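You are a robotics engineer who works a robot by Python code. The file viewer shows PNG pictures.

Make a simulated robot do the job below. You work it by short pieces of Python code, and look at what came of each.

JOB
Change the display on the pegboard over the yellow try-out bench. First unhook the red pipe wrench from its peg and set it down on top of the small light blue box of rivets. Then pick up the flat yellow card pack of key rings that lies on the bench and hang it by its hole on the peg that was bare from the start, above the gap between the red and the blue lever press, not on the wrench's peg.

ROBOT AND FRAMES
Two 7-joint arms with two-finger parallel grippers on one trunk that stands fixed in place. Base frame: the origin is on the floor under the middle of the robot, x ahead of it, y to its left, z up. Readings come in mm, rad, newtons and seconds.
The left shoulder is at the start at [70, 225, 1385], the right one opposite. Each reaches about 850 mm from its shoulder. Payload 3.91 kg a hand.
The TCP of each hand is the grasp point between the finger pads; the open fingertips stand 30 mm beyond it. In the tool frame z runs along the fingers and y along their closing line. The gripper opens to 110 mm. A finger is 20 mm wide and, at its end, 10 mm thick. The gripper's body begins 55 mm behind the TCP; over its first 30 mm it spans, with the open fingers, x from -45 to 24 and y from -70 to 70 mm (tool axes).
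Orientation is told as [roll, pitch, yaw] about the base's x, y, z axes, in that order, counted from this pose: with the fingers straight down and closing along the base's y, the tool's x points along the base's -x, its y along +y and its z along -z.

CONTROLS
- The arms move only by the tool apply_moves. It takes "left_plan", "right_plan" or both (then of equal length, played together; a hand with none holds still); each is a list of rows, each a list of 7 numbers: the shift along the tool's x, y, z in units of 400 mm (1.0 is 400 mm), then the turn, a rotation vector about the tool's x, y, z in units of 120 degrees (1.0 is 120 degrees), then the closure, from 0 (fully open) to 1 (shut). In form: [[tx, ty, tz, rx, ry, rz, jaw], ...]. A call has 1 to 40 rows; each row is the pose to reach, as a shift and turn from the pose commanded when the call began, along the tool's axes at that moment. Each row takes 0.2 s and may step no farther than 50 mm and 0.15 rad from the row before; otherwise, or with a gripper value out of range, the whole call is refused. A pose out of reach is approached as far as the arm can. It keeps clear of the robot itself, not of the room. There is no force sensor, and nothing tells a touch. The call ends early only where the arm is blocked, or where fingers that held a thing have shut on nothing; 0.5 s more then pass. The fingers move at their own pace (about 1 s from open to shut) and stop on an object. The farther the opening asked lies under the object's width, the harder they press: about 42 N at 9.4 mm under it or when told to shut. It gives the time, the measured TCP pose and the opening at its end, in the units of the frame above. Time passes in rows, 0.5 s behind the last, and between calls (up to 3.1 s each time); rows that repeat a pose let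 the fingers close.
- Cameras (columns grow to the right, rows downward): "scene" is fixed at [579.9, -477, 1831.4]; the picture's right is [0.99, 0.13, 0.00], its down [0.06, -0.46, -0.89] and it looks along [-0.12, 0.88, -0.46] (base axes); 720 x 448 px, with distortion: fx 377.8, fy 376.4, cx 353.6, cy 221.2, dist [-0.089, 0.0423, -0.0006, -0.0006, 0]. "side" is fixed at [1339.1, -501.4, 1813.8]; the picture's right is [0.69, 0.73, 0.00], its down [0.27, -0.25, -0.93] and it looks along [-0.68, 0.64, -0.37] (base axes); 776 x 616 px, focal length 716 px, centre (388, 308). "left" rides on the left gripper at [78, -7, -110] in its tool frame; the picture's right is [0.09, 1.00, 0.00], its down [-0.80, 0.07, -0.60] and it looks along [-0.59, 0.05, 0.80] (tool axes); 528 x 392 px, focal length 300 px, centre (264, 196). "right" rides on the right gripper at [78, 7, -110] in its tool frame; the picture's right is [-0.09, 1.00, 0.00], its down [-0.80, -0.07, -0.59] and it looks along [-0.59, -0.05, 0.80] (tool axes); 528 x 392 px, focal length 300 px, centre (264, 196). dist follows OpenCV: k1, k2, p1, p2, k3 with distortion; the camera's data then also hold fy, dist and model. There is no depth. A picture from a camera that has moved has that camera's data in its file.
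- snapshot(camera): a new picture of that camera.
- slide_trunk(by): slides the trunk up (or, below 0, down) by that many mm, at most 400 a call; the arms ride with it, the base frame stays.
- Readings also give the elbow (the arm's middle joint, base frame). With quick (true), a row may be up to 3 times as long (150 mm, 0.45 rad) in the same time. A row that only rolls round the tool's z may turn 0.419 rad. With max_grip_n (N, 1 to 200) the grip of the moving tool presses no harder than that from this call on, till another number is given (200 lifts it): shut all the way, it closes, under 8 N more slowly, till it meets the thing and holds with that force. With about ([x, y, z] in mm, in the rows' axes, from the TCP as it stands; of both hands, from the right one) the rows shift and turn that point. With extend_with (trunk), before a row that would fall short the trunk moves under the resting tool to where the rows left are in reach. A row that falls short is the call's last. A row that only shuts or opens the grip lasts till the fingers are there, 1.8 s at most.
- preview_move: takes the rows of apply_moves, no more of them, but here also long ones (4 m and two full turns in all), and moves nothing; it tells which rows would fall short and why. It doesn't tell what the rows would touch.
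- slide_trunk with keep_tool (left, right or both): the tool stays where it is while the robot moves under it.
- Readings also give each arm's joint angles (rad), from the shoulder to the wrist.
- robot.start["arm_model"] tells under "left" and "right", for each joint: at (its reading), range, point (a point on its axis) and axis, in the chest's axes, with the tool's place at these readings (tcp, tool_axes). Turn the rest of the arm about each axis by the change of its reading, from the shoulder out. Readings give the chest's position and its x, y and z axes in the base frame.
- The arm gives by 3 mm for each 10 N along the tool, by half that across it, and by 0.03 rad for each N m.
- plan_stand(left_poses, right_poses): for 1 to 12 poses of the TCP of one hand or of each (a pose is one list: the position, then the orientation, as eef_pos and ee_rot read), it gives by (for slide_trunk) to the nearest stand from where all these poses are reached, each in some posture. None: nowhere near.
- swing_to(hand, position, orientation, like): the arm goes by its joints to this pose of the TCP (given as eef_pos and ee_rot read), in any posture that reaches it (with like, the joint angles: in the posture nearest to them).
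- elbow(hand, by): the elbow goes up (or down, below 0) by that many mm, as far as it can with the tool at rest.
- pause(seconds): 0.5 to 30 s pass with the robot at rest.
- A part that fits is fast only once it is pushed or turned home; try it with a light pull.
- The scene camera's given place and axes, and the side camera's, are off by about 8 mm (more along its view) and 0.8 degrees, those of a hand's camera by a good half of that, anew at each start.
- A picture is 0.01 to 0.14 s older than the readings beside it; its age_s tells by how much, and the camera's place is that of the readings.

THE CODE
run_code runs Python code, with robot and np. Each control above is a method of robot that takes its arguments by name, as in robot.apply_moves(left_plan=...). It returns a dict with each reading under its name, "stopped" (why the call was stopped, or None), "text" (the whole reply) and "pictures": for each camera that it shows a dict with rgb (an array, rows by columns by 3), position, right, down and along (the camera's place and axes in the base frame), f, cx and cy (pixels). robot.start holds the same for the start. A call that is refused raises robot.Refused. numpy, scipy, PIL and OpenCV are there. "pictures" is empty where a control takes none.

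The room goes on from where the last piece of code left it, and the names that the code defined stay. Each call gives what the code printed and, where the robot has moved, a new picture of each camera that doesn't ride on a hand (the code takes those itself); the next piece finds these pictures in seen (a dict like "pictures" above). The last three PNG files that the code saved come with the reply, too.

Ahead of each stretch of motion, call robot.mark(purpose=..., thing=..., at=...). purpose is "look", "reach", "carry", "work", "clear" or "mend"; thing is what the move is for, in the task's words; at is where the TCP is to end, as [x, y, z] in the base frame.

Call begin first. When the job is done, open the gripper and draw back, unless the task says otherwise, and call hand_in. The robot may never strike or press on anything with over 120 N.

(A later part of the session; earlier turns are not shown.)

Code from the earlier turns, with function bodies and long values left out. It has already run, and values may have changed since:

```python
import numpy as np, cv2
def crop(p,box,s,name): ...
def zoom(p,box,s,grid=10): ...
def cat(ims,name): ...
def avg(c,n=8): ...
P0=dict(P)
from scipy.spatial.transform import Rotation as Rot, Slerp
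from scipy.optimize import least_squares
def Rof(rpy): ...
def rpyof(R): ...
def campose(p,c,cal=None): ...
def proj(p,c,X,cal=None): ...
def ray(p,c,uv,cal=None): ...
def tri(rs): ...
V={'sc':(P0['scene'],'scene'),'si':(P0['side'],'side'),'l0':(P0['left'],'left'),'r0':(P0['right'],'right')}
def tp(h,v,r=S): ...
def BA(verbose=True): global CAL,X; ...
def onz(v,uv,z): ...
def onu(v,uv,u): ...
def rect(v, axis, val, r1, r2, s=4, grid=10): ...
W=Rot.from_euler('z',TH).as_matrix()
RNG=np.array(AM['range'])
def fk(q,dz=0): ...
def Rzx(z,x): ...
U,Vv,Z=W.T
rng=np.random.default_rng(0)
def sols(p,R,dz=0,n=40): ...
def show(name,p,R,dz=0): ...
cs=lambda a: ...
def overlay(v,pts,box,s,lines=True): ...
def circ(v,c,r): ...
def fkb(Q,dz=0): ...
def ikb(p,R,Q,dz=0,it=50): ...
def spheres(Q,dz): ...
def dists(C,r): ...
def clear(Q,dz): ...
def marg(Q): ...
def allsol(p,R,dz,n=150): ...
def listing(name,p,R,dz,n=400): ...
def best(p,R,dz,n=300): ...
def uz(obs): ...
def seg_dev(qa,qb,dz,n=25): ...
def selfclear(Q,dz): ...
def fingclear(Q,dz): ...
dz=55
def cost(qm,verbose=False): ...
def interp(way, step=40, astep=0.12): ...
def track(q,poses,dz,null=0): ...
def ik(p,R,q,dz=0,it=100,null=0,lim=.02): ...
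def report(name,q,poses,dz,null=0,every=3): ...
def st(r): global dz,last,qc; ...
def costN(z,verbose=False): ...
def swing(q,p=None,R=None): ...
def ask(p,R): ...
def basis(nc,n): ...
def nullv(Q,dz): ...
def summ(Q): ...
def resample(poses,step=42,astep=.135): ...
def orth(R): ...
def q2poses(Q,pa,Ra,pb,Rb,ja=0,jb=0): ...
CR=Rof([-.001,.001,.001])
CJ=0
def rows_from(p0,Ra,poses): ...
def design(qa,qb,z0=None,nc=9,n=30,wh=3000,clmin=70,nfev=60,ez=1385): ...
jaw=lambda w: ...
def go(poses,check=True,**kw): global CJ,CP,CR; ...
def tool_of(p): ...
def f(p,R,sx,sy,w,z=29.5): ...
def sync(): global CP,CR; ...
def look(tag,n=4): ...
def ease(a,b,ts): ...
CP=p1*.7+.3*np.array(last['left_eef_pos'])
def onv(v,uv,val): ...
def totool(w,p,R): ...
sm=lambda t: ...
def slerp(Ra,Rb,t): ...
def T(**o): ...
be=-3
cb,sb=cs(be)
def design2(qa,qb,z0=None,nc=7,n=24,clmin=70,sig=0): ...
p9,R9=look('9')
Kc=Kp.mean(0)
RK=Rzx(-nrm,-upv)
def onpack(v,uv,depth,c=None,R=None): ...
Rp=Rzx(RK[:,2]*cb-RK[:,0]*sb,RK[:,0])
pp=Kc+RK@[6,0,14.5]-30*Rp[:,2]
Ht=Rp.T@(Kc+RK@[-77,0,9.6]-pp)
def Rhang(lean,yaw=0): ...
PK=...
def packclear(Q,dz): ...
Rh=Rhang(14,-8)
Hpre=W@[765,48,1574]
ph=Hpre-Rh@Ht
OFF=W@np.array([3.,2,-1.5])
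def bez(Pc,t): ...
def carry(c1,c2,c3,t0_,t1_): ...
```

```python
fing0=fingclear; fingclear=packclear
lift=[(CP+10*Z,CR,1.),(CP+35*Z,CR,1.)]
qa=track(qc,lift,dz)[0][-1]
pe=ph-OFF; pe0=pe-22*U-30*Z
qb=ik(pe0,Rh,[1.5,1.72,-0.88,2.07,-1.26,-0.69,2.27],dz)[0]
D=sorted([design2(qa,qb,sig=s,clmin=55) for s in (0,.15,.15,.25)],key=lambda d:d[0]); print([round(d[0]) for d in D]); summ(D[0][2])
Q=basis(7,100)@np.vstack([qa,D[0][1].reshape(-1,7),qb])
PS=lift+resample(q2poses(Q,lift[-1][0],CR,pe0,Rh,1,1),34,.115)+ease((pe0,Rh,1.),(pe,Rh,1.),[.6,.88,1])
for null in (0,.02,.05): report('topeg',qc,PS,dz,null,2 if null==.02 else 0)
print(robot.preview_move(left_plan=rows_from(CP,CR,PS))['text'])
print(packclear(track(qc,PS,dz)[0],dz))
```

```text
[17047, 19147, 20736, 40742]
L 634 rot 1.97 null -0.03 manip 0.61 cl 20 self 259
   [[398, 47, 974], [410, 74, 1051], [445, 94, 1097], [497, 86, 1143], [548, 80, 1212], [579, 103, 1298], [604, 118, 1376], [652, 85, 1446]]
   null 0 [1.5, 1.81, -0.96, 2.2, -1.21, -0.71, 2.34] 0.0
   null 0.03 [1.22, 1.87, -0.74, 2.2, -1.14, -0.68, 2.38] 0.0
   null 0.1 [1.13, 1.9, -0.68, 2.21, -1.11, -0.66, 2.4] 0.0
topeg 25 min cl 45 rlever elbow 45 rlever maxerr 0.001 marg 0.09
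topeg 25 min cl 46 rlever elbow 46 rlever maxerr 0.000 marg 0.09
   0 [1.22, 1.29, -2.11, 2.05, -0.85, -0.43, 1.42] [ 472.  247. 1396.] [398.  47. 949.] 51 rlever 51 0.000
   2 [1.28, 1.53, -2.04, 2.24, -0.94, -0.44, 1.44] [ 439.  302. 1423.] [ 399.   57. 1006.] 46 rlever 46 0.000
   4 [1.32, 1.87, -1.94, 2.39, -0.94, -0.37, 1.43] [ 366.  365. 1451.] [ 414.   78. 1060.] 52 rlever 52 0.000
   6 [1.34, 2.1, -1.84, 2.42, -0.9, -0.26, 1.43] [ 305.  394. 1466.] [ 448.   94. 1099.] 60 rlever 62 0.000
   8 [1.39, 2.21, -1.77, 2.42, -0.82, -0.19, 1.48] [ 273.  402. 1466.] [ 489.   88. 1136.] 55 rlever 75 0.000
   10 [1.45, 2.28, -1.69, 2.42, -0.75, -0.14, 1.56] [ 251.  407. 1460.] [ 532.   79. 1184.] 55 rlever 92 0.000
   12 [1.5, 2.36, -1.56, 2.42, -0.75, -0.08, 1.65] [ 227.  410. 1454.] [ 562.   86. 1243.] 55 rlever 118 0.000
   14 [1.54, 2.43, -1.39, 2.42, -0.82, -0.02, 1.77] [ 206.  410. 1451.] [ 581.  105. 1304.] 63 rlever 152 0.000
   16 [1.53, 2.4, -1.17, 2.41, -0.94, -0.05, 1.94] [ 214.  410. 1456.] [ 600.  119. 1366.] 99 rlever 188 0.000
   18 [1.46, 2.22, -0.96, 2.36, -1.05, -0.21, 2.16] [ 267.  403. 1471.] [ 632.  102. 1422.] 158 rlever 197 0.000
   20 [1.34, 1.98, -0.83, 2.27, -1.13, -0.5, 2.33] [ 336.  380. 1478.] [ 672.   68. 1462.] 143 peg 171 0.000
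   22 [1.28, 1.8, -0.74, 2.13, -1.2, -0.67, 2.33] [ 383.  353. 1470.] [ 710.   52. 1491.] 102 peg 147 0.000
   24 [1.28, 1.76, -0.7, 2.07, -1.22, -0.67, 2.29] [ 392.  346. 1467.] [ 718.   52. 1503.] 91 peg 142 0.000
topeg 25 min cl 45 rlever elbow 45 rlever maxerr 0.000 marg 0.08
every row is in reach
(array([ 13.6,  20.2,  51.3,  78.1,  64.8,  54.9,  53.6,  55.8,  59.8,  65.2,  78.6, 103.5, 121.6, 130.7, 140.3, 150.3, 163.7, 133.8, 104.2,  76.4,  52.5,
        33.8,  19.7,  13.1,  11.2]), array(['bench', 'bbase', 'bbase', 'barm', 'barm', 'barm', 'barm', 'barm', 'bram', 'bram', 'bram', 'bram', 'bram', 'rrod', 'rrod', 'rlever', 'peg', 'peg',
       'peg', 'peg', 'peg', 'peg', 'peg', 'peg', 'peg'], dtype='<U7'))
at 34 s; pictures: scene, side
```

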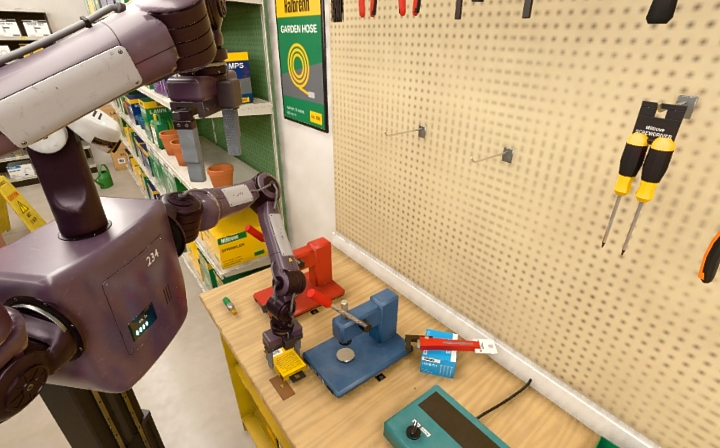

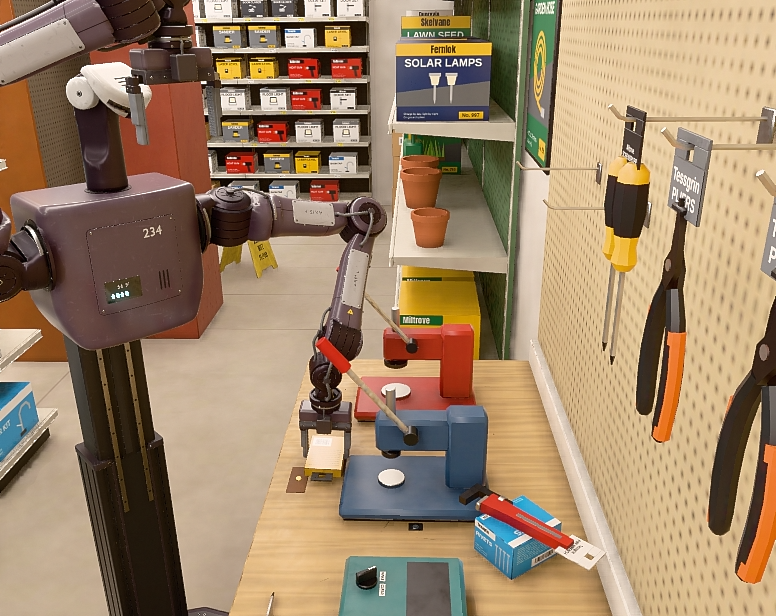

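```python
def track_h(q,poses,dz,k,m=.45):
    Q=[]
    for p,R,j in poses:
        for _ in range(3):
            n=nullv(q[None],dz)[0][0]; g=np.maximum(0,m-(q-RNG[:,0]))-np.maximum(0,m-(RNG[:,1]-q))
            q,e=ik(p,R,q+k*n*(n@g),dz,40)
        Q.append(q)
    return np.array(Q)
def robust(ps):
    for k in (.1,.3,.8):
        Q=track_h(qc,ps,dz,k); c,nm=clear(Q,dz); print('  hinge',k,c.min().round(),nm[c.argmin()],c.argmin(),Q[-1].round(2).tolist())
robust(PS)
def design3(qa,qb,nc=7,n=24,clmin=55,sig=0,mg=.22):
    B=basis(nc,n); ca=[packclear(q[None],dz)[0][0] for q in (qa,qb)]; t=np.linspace(0,1,n)
    need=np.minimum(45,np.minimum(ca[0]+200*t,ca[1]+200*(1-t)))
    def path(z): return B@np.vstack([qa,z.reshape(-1,7),qb])
    def res(z):
        Q=path(z); a,R,pts,_=fkb(Q,dz); dQ=np.diff(Q,axis=0); nv,m=nullv((Q[1:]+Q[:-1])/2,dz)
        return np.concatenate([np.diff(a,axis=0).ravel(),3*np.diff(a,2,axis=0).ravel(),250*Rot.from_matrix(R[1:]@R[:-1].transpose(0,2,1)).as_rotvec().ravel(),100*dQ.ravel(),2000*(nv*dQ).sum(1),
            6*np.maximum(0,clmin-clear(Q,dz)[0]),6*np.maximum(0,need-packclear(Q,dz)[0]),800*np.maximum(0,mg-np.minimum(Q-RNG[:,0],RNG[:,1]-Q)).ravel()])
    z0=(qa+np.linspace(0,1,nc)[1:-1,None]*(qb-qa)+rng.normal(0,1,7)*sig*np.sin(np.linspace(0,np.pi,nc))[1:-1,None]).ravel()
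    r=least_squares(res,z0,max_nfev=80); return r.cost,r.x,path(r.x)
D3=sorted([design3(qa,qb,sig=s) for s in (0,.15,.15,.25,.25,.3)],key=lambda d:d[0]); print([round(d[0]) for d in D3])
for d in D3[:2]:
    Q=basis(7,100)@np.vstack([qa,d[1].reshape(-1,7),qb])
    ps=lift+resample(q2poses(Q,lift[-1][0],CR,pe0,Rh,1,1),34,.115)+ease((pe0,Rh,1.),(pe,Rh,1.),[.6,.88,1])
    report('topeg',qc,ps,dz,.02,2); robust(ps); print(robot.preview_move(left_plan=rows_from(CP,CR,ps))['text']); print(packclear(track(qc,ps,dz)[0],dz)[0].round())
print('shelf corner',tri([ray(*V['sc'],(281,191)),ray(*V['si'],(507,265))])@W)
```

```text
hinge 0.1 45.0 rlever 3 [1.48, 1.73, -0.87, 2.07, -1.26, -0.69, 2.27]
  hinge 0.3 46.0 rlever 3 [1.37, 1.74, -0.77, 2.07, -1.24, -0.68, 2.28]
  hinge 0.8 46.0 rlever 3 [1.06, 1.82, -0.53, 2.08, -1.16, -0.63, 2.33]
[20184, 20184, 20446, 38419, 136879, 143778]
topeg 27 min cl 51 rlever elbow 51 rlever maxerr 0.000 marg 0.21
   0 [1.22, 1.29, -2.11, 2.05, -0.85, -0.43, 1.42] [ 472.  247. 1396.] [398.  47. 949.] 51 rlever 51 0.000
   2 [1.29, 1.44, -2.02, 2.17, -1.02, -0.38, 1.53] [ 454.  281. 1416.] [408.  54. 998.] 54 rlever 54 0.000
   4 [1.33, 1.63, -1.94, 2.23, -1.08, -0.3, 1.64] [ 420.  323. 1433.] [ 428.   72. 1035.] 54 rlever 54 0.000
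   6 [1.35, 1.82, -1.86, 2.27, -1.06, -0.22, 1.7] [ 377.  359. 1447.] [ 449.   87. 1064.] 56 rlever 56 0.000
   8 [1.37, 2.0, -1.8, 2.29, -1.0, -0.15, 1.74] [ 332.  383. 1457.] [ 473.   96. 1094.] 60 rlever 60 0.000
   10 [1.41, 2.14, -1.75, 2.3, -0.91, -0.06, 1.79] [ 293.  398. 1460.] [ 503.   96. 1129.] 55 rlever 70 0.000
   12 [1.47, 2.25, -1.67, 2.3, -0.85, 0.03, 1.86] [ 261.  406. 1456.] [ 539.   94. 1180.] 54 rlever 90 0.000
   14 [1.52, 2.32, -1.53, 2.3, -0.87, 0.1, 1.92] [ 240.  409. 1451.] [ 569.   99. 1240.] 57 rlever 120 0.000
   16 [1.53, 2.34, -1.33, 2.3, -0.95, 0.12, 1.99] [ 233.  409. 1452.] [ 589.  111. 1304.] 76 rlever 158 0.000
   18 [1.51, 2.29, -1.1, 2.3, -1.07, 0.05, 2.09] [ 248.  407. 1461.] [ 611.  118. 1368.] 118 rlever 194 0.000
   20 [1.42, 2.13, -0.91, 2.27, -1.15, -0.19, 2.25] [ 294.  396. 1474.] [ 645.  100. 1422.] 174 rlever 188 0.000
   22 [1.33, 1.94, -0.81, 2.23, -1.17, -0.51, 2.35] [ 347.  374. 1476.] [ 680.   67. 1459.] 135 peg 166 0.000
   24 [1.29, 1.8, -0.74, 2.13, -1.2, -0.67, 2.33] [ 384.  352. 1469.] [ 710.   52. 1491.] 102 peg 147 0.000
   26 [1.29, 1.76, -0.7, 2.07, -1.22, -0.67, 2.29] [ 393.  346. 1467.] [ 718.   52. 1503.] 91 peg 142 0.000
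  hinge 0.1 52.0 rlever 0 [1.44, 1.73, -0.83, 2.07, -1.25, -0.69, 2.28]
  hinge 0.3 51.0 rlever 0 [1.22, 1.77, -0.64, 2.08, -1.21, -0.66, 2.3]
  hinge 0.8 51.0 rlever 0 [0.9, 1.89, -0.43, 2.09, -1.1, -0.59, 2.37]
every row is in reach
[ 14.  20.  37.  58.  49.  45.  46.  42.  45.  55.  67.  78.  99. 109. 114. 122. 135. 149. 159. 125.  92.  64.  43.  34.  20.  13.  11.]
topeg 27 min cl 51 rlever elbow 51 rlever maxerr 0.000 marg 0.21
   0 [1.22, 1.29, -2.11, 2.05, -0.85, -0.43, 1.42] [ 472.  247. 1396.] [398.  47. 949.] 51 rlever 51 0.000
   2 [1.29, 1.44, -2.02, 2.17, -1.02, -0.38, 1.53] [ 454.  281. 1416.] [408.  54. 998.] 54 rlever 54 0.000
   4 [1.33, 1.63, -1.94, 2.23, -1.08, -0.3, 1.64] [ 420.  323. 1433.] [ 428.   72. 1035.] 54 rlever 54 0.000
   6 [1.35, 1.82, -1.86, 2.27, -1.06, -0.22, 1.7] [ 377.  359. 1447.] [ 449.   87. 1064.] 56 rlever 56 0.000
   8 [1.37, 2.0, -1.8, 2.29, -1.0, -0.15, 1.74] [ 332.  383. 1457.] [ 473.   96. 1094.] 60 rlever 60 0.000
   10 [1.41, 2.14, -1.75, 2.3, -0.91, -0.06, 1.79] [ 293.  398. 1460.] [ 503.   96. 1129.] 55 rlever 70 0.000
   12 [1.47, 2.25, -1.67, 2.3, -0.85, 0.03, 1.86] [ 261.  406. 1456.] [ 539.   94. 1180.] 54 rlever 90 0.000
   14 [1.52, 2.32, -1.53, 2.3, -0.87, 0.1, 1.92] [ 240.  409. 1451.] [ 569.   99. 1240.] 57 rlever 120 0.000
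   16 [1.53, 2.34, -1.33, 2.3, -0.95, 0.12, 1.99] [ 233.  409. 1452.] [ 589.  111. 1304.] 76 rlever 158 0.000
   18 [1.51, 2.29, -1.1, 2.3, -1.07, 0.05, 2.09] [ 248.  407. 1461.] [ 611.  118. 1368.] 118 rlever 194 0.000
   20 [1.42, 2.13, -0.91, 2.27, -1.15, -0.19, 2.25] [ 294.  396. 1474.] [ 645.  100. 1422.] 174 rlever 188 0.000
   22 [1.33, 1.94, -0.81, 2.23, -1.17, -0.51, 2.35] [ 347.  374. 1476.] [ 680.   67. 1459.] 135 peg 166 0.000
   24 [1.29, 1.8, -0.74, 2.13, -1.2, -0.67, 2.33] [ 384.  352. 1469.] [ 710.   52. 1491.] 102 peg 147 0.000
   26 [1.29, 1.76, -0.7, 2.07, -1.22, -0.67, 2.29] [ 393.  346. 1467.] [ 718.   52. 1503.] 91 peg 142 0.000
  hinge 0.1 52.0 rlever 0 [1.44, 1.73, -0.83, 2.07, -1.25, -0.69, 2.28]
  hinge 0.3 51.0 rlever 0 [1.22, 1.77, -0.64, 2.08, -1.21, -0.66, 2.3]
  hinge 0.8 51.0 rlever 0 [0.9, 1.89, -0.43, 2.09, -1.1, -0.59, 2.37]
every row is in reach
[ 14.  20.  37.  58.  49.  45.  46.  42.  45.  55.  67.  78.  99. 109. 114. 122. 135. 149. 159. 125.  92.  64.  43.  34.  20.  13.  11.]
shelf corner [ 911.3 1024.4 1022.1]
at 34 s; pictures: scene, side
```

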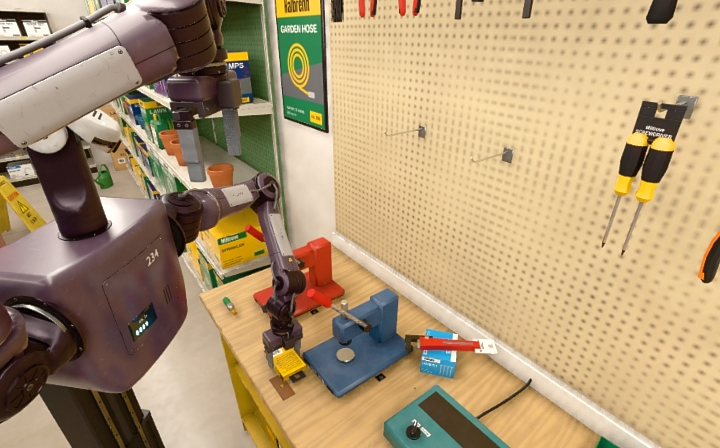

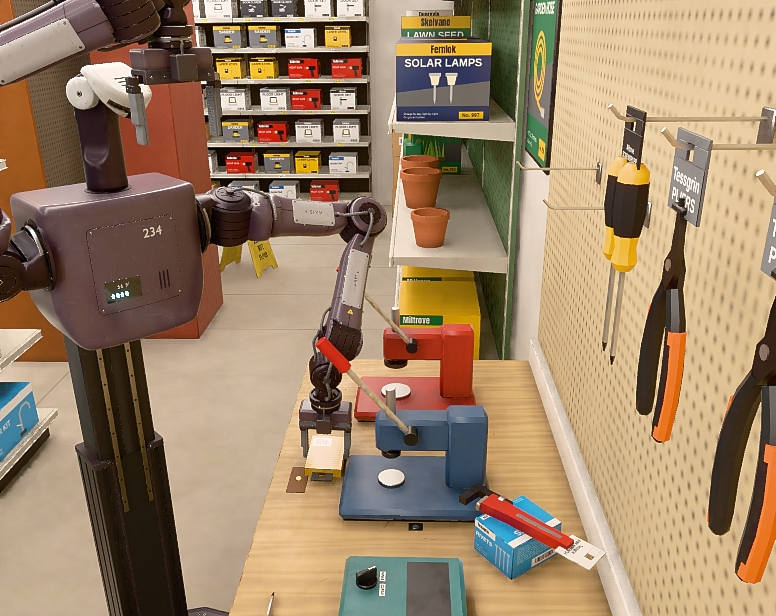

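```python
Q=basis(7,100)@np.vstack([qa,D3[0][1].reshape(-1,7),qb])
PS=lift+resample(q2poses(Q,lift[-1][0],CR,pe0,Rh,1,1),34,.115)+ease((pe0,Rh,1.),(pe,Rh,1.),[.6,.88,1])
pend=W@[835,47,1543]-Rhang(0)@Ht
robot.mark(purpose='carry',thing='yellow card pack of key rings to the bare peg',at=[float(x) for x in pend])
r=go(PS)
p12,R12=look('12',6)
print('hole pred',(p12+R12@Ht)@W)
cat([zoom(V['l12'][0],(150,0,410,260),4.5,20)],'a.png'); cat([zoom(V['si12'][0],(480,135,540,205),13),zoom(V['sc12'][0],(358,112,408,182),13)],'b.png')
```

```text
t 40.8 stopped None tcp(w) [ 720.5   54.  1500.4] w 79.5 dz 54.4 [1.5, 1.74, -0.88, 2.08, -1.26, -0.69, 2.28] elb [ 392.2  343.7 1456.9] cl 95 peg
  predicted q [1.58, 1.72, -0.96, 2.07, -1.27, -0.7, 2.27] pose err(w) [ 2.1  1.9 -2.2] rot err [-0.003, 0.0, -0.0]
scene noise 1.1964878671645471
side noise 1.0897240904042798
left noise 1.3050783164520876
tool(w) [ 720.6   54.4 1498.9] err [ 2.2  2.3 -3.6] [-0.0036, 0.0015, 0.0004]
hole pred [ 764.3   48.6 1571.8]
at 41 s; pictures: scene, side, a.png, b.png
```

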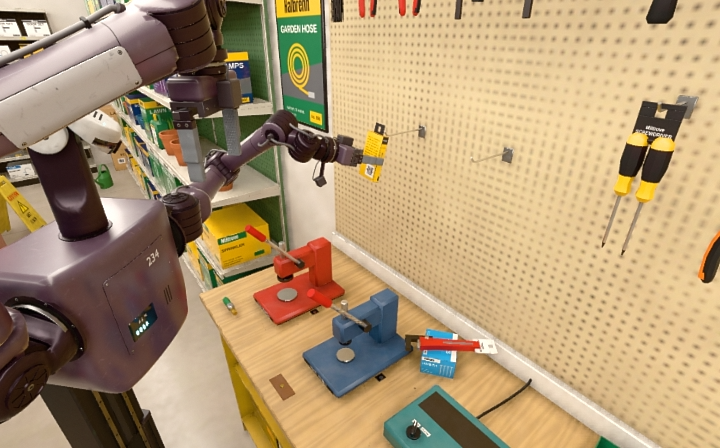

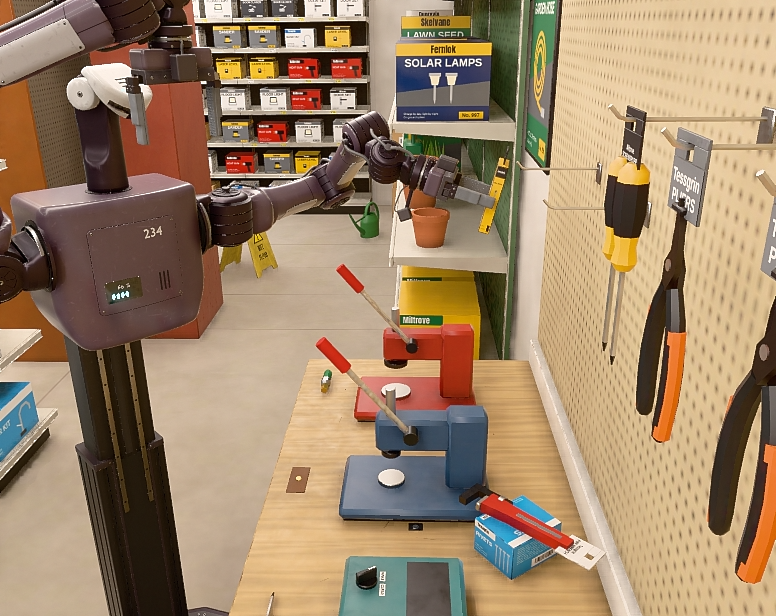

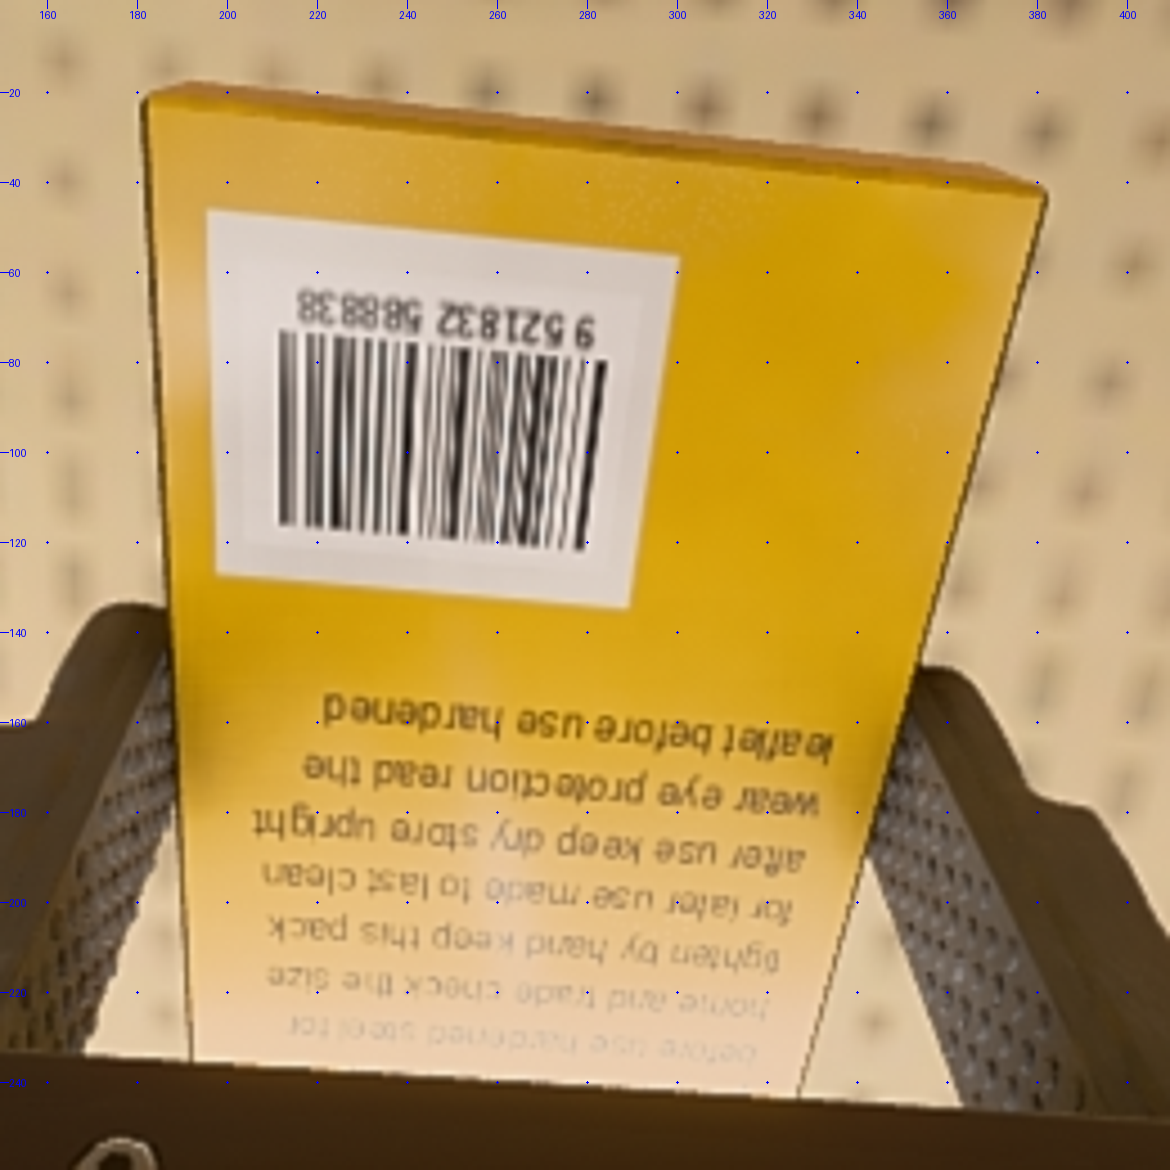

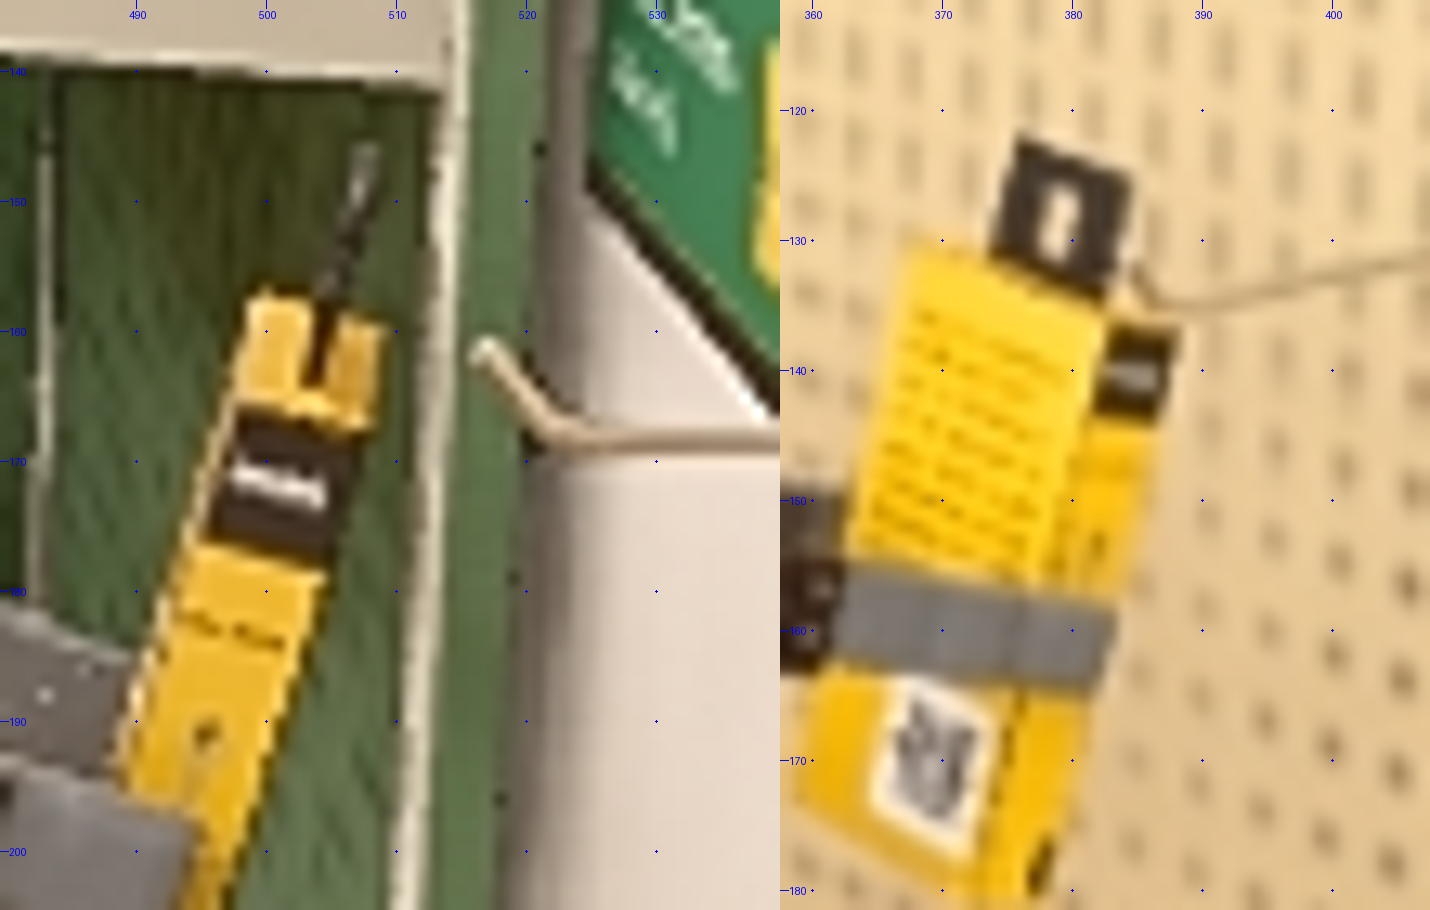

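```python
im=V['l1'][0]['rgb'].astype(float).sum(2)
for y in (112,130,150,170,185):
    x0=int(489.8+(y-105.7)*.417); xs=np.arange(x0-7,min(x0+8,528)); w=np.maximum(0,np.median(im[y,x0-14:x0-6])-im[y,xs]-45); xc=(w*xs).sum()/w.sum(); print(y,round(xc,2),onz('l1',(xc,y),1546.3)@W)
RKt=Rp.T@RK; Kt=Rp.T@(Kc-pp)   # pack frame in the tool
def packpts(p,R,L): return p+(Kt+np.array(L,float)@RKt.T)@R.T
outl=[[[-64.5,-39.7,0],[-64.5,39.7,0],[64.5,39.7,0],[64.5,-39.7,0],[-64.5,-39.7,0],[-64.5,-39.7,19.3],[64.5,-39.7,19.3],[64.5,-39.7,0]],[[-64.5,-39.7,19.3],[-64.5,39.7,19.3],[-64.5,39.7,0]],
[[-64.5,-22,9.6],[-92,-22,9.6],[-92,22,9.6],[-64.5,22,9.6]],[[-69.7,-7.3,9.6],[-84.3,-7.3,9.6],[-84.3,7.3,9.6],[-69.7,7.3,9.6],[-69.7,-7.3,9.6]]]
def pegline(v): return np.array([[784.5,v,1560.3],[793.5,v,1550.6],[797.5,v,1547.5],[802,v,1546.3],[936.5,v,1546.3]])@W.T
obs=[('sc12',[-77,0,9.6],(379.05,128.6)),('sc12',[-92,22,9.2],(376,121.7)),('sc12',[-92,-22,10.6],(384.7,125.2)),('sc12',[-64.5,-39.7,0],(383,136.3)),('sc12',[-64.5,-39.7,19.3],(388.2,136.8)),('sc12',[-64.5,39.7,0],(367.3,130)),
('si12',[-64.5,-39.7,0],(497.9,165.4)),('si12',[-64.5,-39.7,19.3],(508,167.7)),('si12',[-64.5,39.7,0],(498.8,157)),('si12',[-64.5,39.7,19.3],(508.9,159.2)),('si12',[-92,22,9.6],(507.7,145.7)),('si12',[-64.5,-22,9.6],(503.5,164.3))]
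def rs(t): return np.concatenate([proj(*V[v],packpts(p12+W@t,R12,[L])[0])-uv for v,L,uv in obs])
o=least_squares(rs,np.zeros(3)); print('shift',o.x,rs(o.x).round(1)); pfit=p12+W@o.x
print('hole',(pfit+R12@Ht)@W)
def ov(tag,p,R,vp=47,name='b.png',b1=(480,135,540,205),b2=(358,112,408,182),s=13):
    L=[packpts(p,R,l) for l in outl]+[pegline(vp)]
    cat([overlay('si'+tag,L,np.array(b1),s),overlay('sc'+tag,L,np.array(b2),s)],name)
ov('12',pfit,R12)
cat([overlay('sc',[pegline(47)],np.array((378,124,398,142)),30),zoom(P0['scene'],(378,124,398,142),30,2)],'a.png')
```

```text
112 491.96 [ 925.    45.7 1546.3]
130 500.24 [ 894.7   46.  1546.3]
150 509.62 [ 863.7   46.5 1546.3]
170 518.71 [ 835.    46.7 1546.3]
185 525.4 [ 814.8   46.6 1546.3]
shift [-0.3 -1.2 -1.2] [-0.2  0.2 -0.3  0.3  0.  -0.1 -0.2 -0.3  0.4  0.   0.3 -0.1 -0.2 -0.6  0.  -0.1  0.3  0.  -0.1  0.5  0.3  0.1 -0.4  0.1]
hole [ 764.    47.4 1570.7]
at 41 s; pictures: b.png, a.png
```

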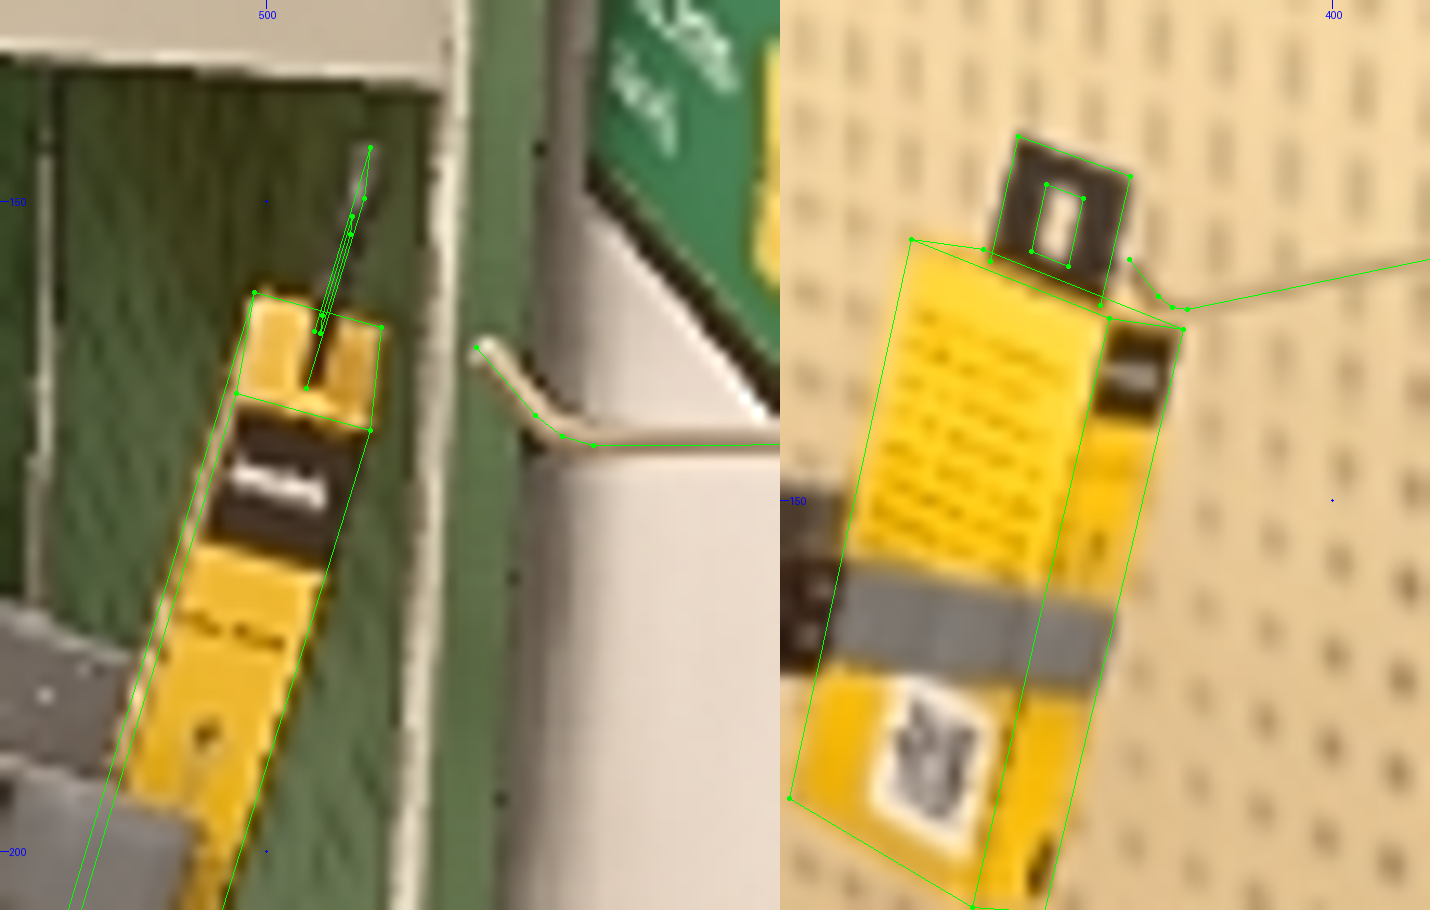

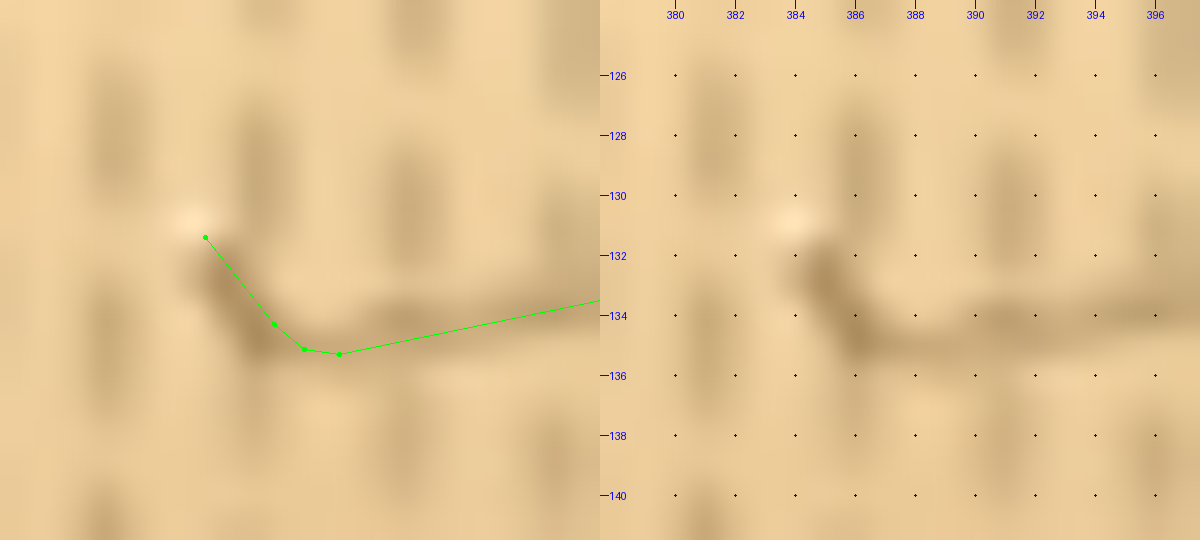

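```python
OFFH=(pfit+R12@Ht)-(CP+CR@Ht); print(OFFH@W)
def hp(u,z,R,v=47.7,j=1.): return (W@np.array([u,v,z])-OFFH-R@Ht,R,j)
ins=[hp(u,z,Rh) for u,z in [(769,1568.8),(775,1566),(780,1563),(784,1560),(788,1556),(792,1552),(796,1548.5),(800,1546.5)]]
rest=[hp(u,z,slerp(Rh,Rhang(0),t)) for u,z,t in [(806,1546.2,.12),(815,1546.2,.38),(825,1546.2,.66),(835,1546,.9),(842,1544.5,1),(845,1541.3,1)]]
print(robot.preview_move(left_plan=rows_from(CP,CR,ins+rest))['text']); report('ins',qc,ins+rest,dz,0,3)
r=go(ins)
p13,R13=look('13',4)
print('hole pred',(p13+R13@Ht+pfit-p12)@W)
cat([zoom(V['l13'][0],(150,0,410,260),3,20)],'a.png'); cat([zoom(V['si13'][0],(495,140,555,210),13),zoom(V['sc13'][0],(362,115,412,185),13)],'b.png')
```

```text
[ 2.   1.4 -4.8]
every row is in reach
ins 14 min cl 38 peg elbow 122 rlever maxerr 0.001 marg 0.23
   0 [1.49, 1.73, -0.89, 2.06, -1.23, -0.7, 2.25] [ 398.  342. 1455.] [ 723.   52. 1501.] 87 peg 130 0.001
   3 [1.47, 1.73, -0.92, 2.02, -1.14, -0.7, 2.2] [ 397.  343. 1455.] [ 738.   52. 1492.] 74 peg 130 0.000
   6 [1.44, 1.74, -0.96, 2.0, -1.05, -0.7, 2.15] [ 395.  345. 1456.] [ 750.   52. 1480.] 66 peg 132 0.000
   9 [1.38, 1.73, -1.03, 1.96, -0.82, -0.82, 2.05] [ 399.  342. 1456.] [ 776.   50. 1474.] 51 peg 130 0.000
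   12 [1.26, 1.68, -1.11, 1.87, -0.34, -0.96, 1.79] [ 411.  331. 1453.] [ 815.   46. 1468.] 38 peg 122 0.000
   13 [1.25, 1.68, -1.12, 1.87, -0.32, -0.96, 1.77] [ 412.  330. 1453.] [ 818.   46. 1465.] 39 peg 122 0.000
t 42.8 stopped None tcp(w) [ 756.4   55.1 1475.1] w 79.5 dz 54.4 [1.43, 1.76, -0.96, 2.0, -1.02, -0.69, 2.14] elb [ 389.4  347.1 1458.8] cl 66 peg
  predicted q [1.44, 1.74, -0.97, 1.99, -1.03, -0.7, 2.14] pose err(w) [ 2.   2.7 -3.3] rot err [-0.003, -0.001, -0.0]
scene noise 1.1973586475683269
side noise 1.089977980941861
left noise 1.1046775933515285
tool(w) [ 757.7   55.8 1475.6] err [ 3.4  3.4 -2.8] [-0.0053, 0.0005, 0.0012]
hole pred [ 801.1   48.9 1547.4]
at 43 s; pictures: scene, side, a.png, b.png
```

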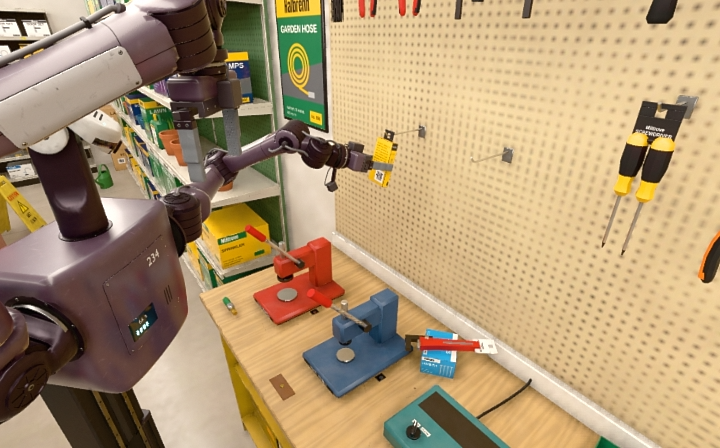

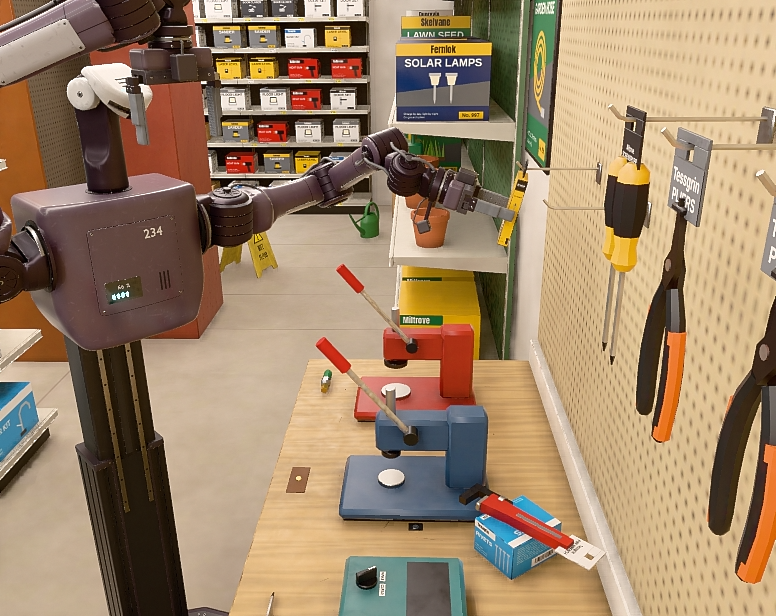

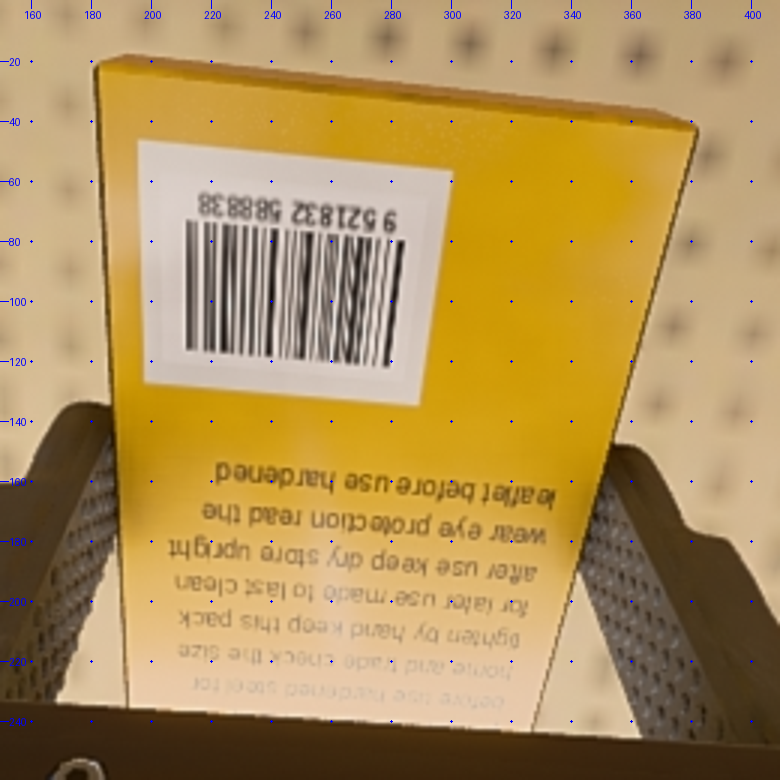

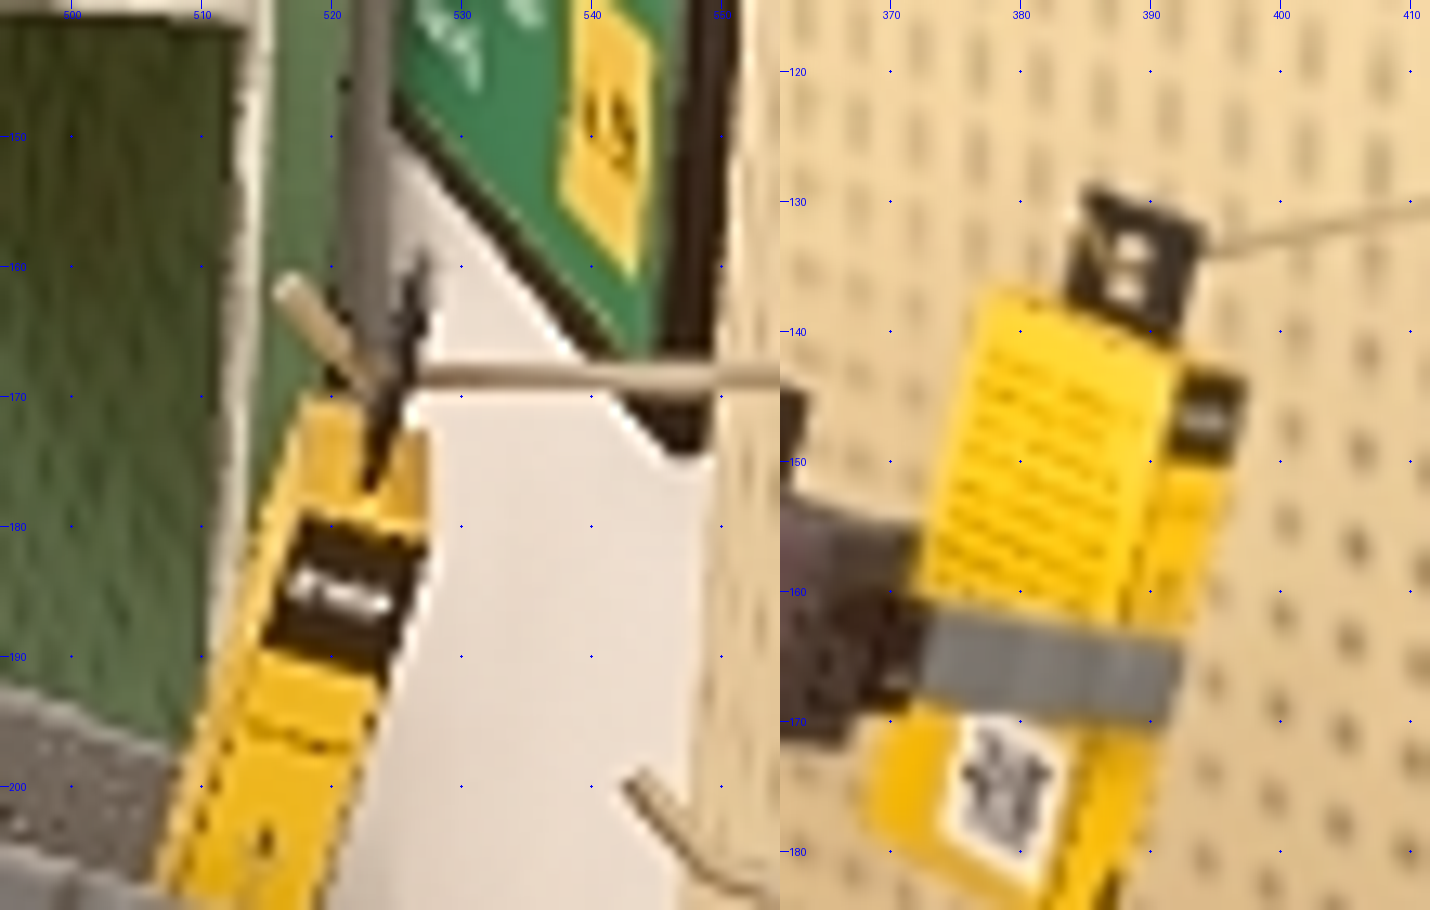

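```python
rest=[hp(u,z-.6,slerp(Rh,Rhang(0),t),v=46.8) for u,z,t in [(806,1546.2,.12),(815,1546.2,.38),(825,1546.2,.66),(835,1546,.9),(842,1544.5,1),(845,1541.2,1)]]
r=go(rest)
p14,R14=look('14',4)
print('hole pred',(p14+R14@Ht+pfit-p12)@W)
cat([zoom(V['l14'][0],(150,0,410,260),3,20)],'a.png'); cat([zoom(V['si14'][0],(510,145,570,215),13),zoom(V['sc14'][0],(372,115,422,185),13)],'b.png')
```

```text
t 45.0 stopped None tcp(w) [ 819.7   48.6 1462.2] w 79.5 dz 54.4 [1.23, 1.7, -1.1, 1.88, -0.3, -0.96, 1.78] elb [ 411.3  332.8 1455.3] cl 41 peg
  predicted q [1.25, 1.68, -1.11, 1.86, -0.32, -0.96, 1.77] pose err(w) [ 1.8  3.2 -1.8] rot err [-0.004, -0.006, -0.002]
scene noise 1.1992714659241812
side noise 1.0909079265568002
left noise 12.067799887858154
tool(w) [ 822.2   47.7 1461.1] err [ 4.3  2.3 -2.9] [-0.0058, -0.0043, -0.0037]
hole pred [ 846.6   46.9 1541.4]
at 45 s; pictures: scene, side, a.png, b.png
```

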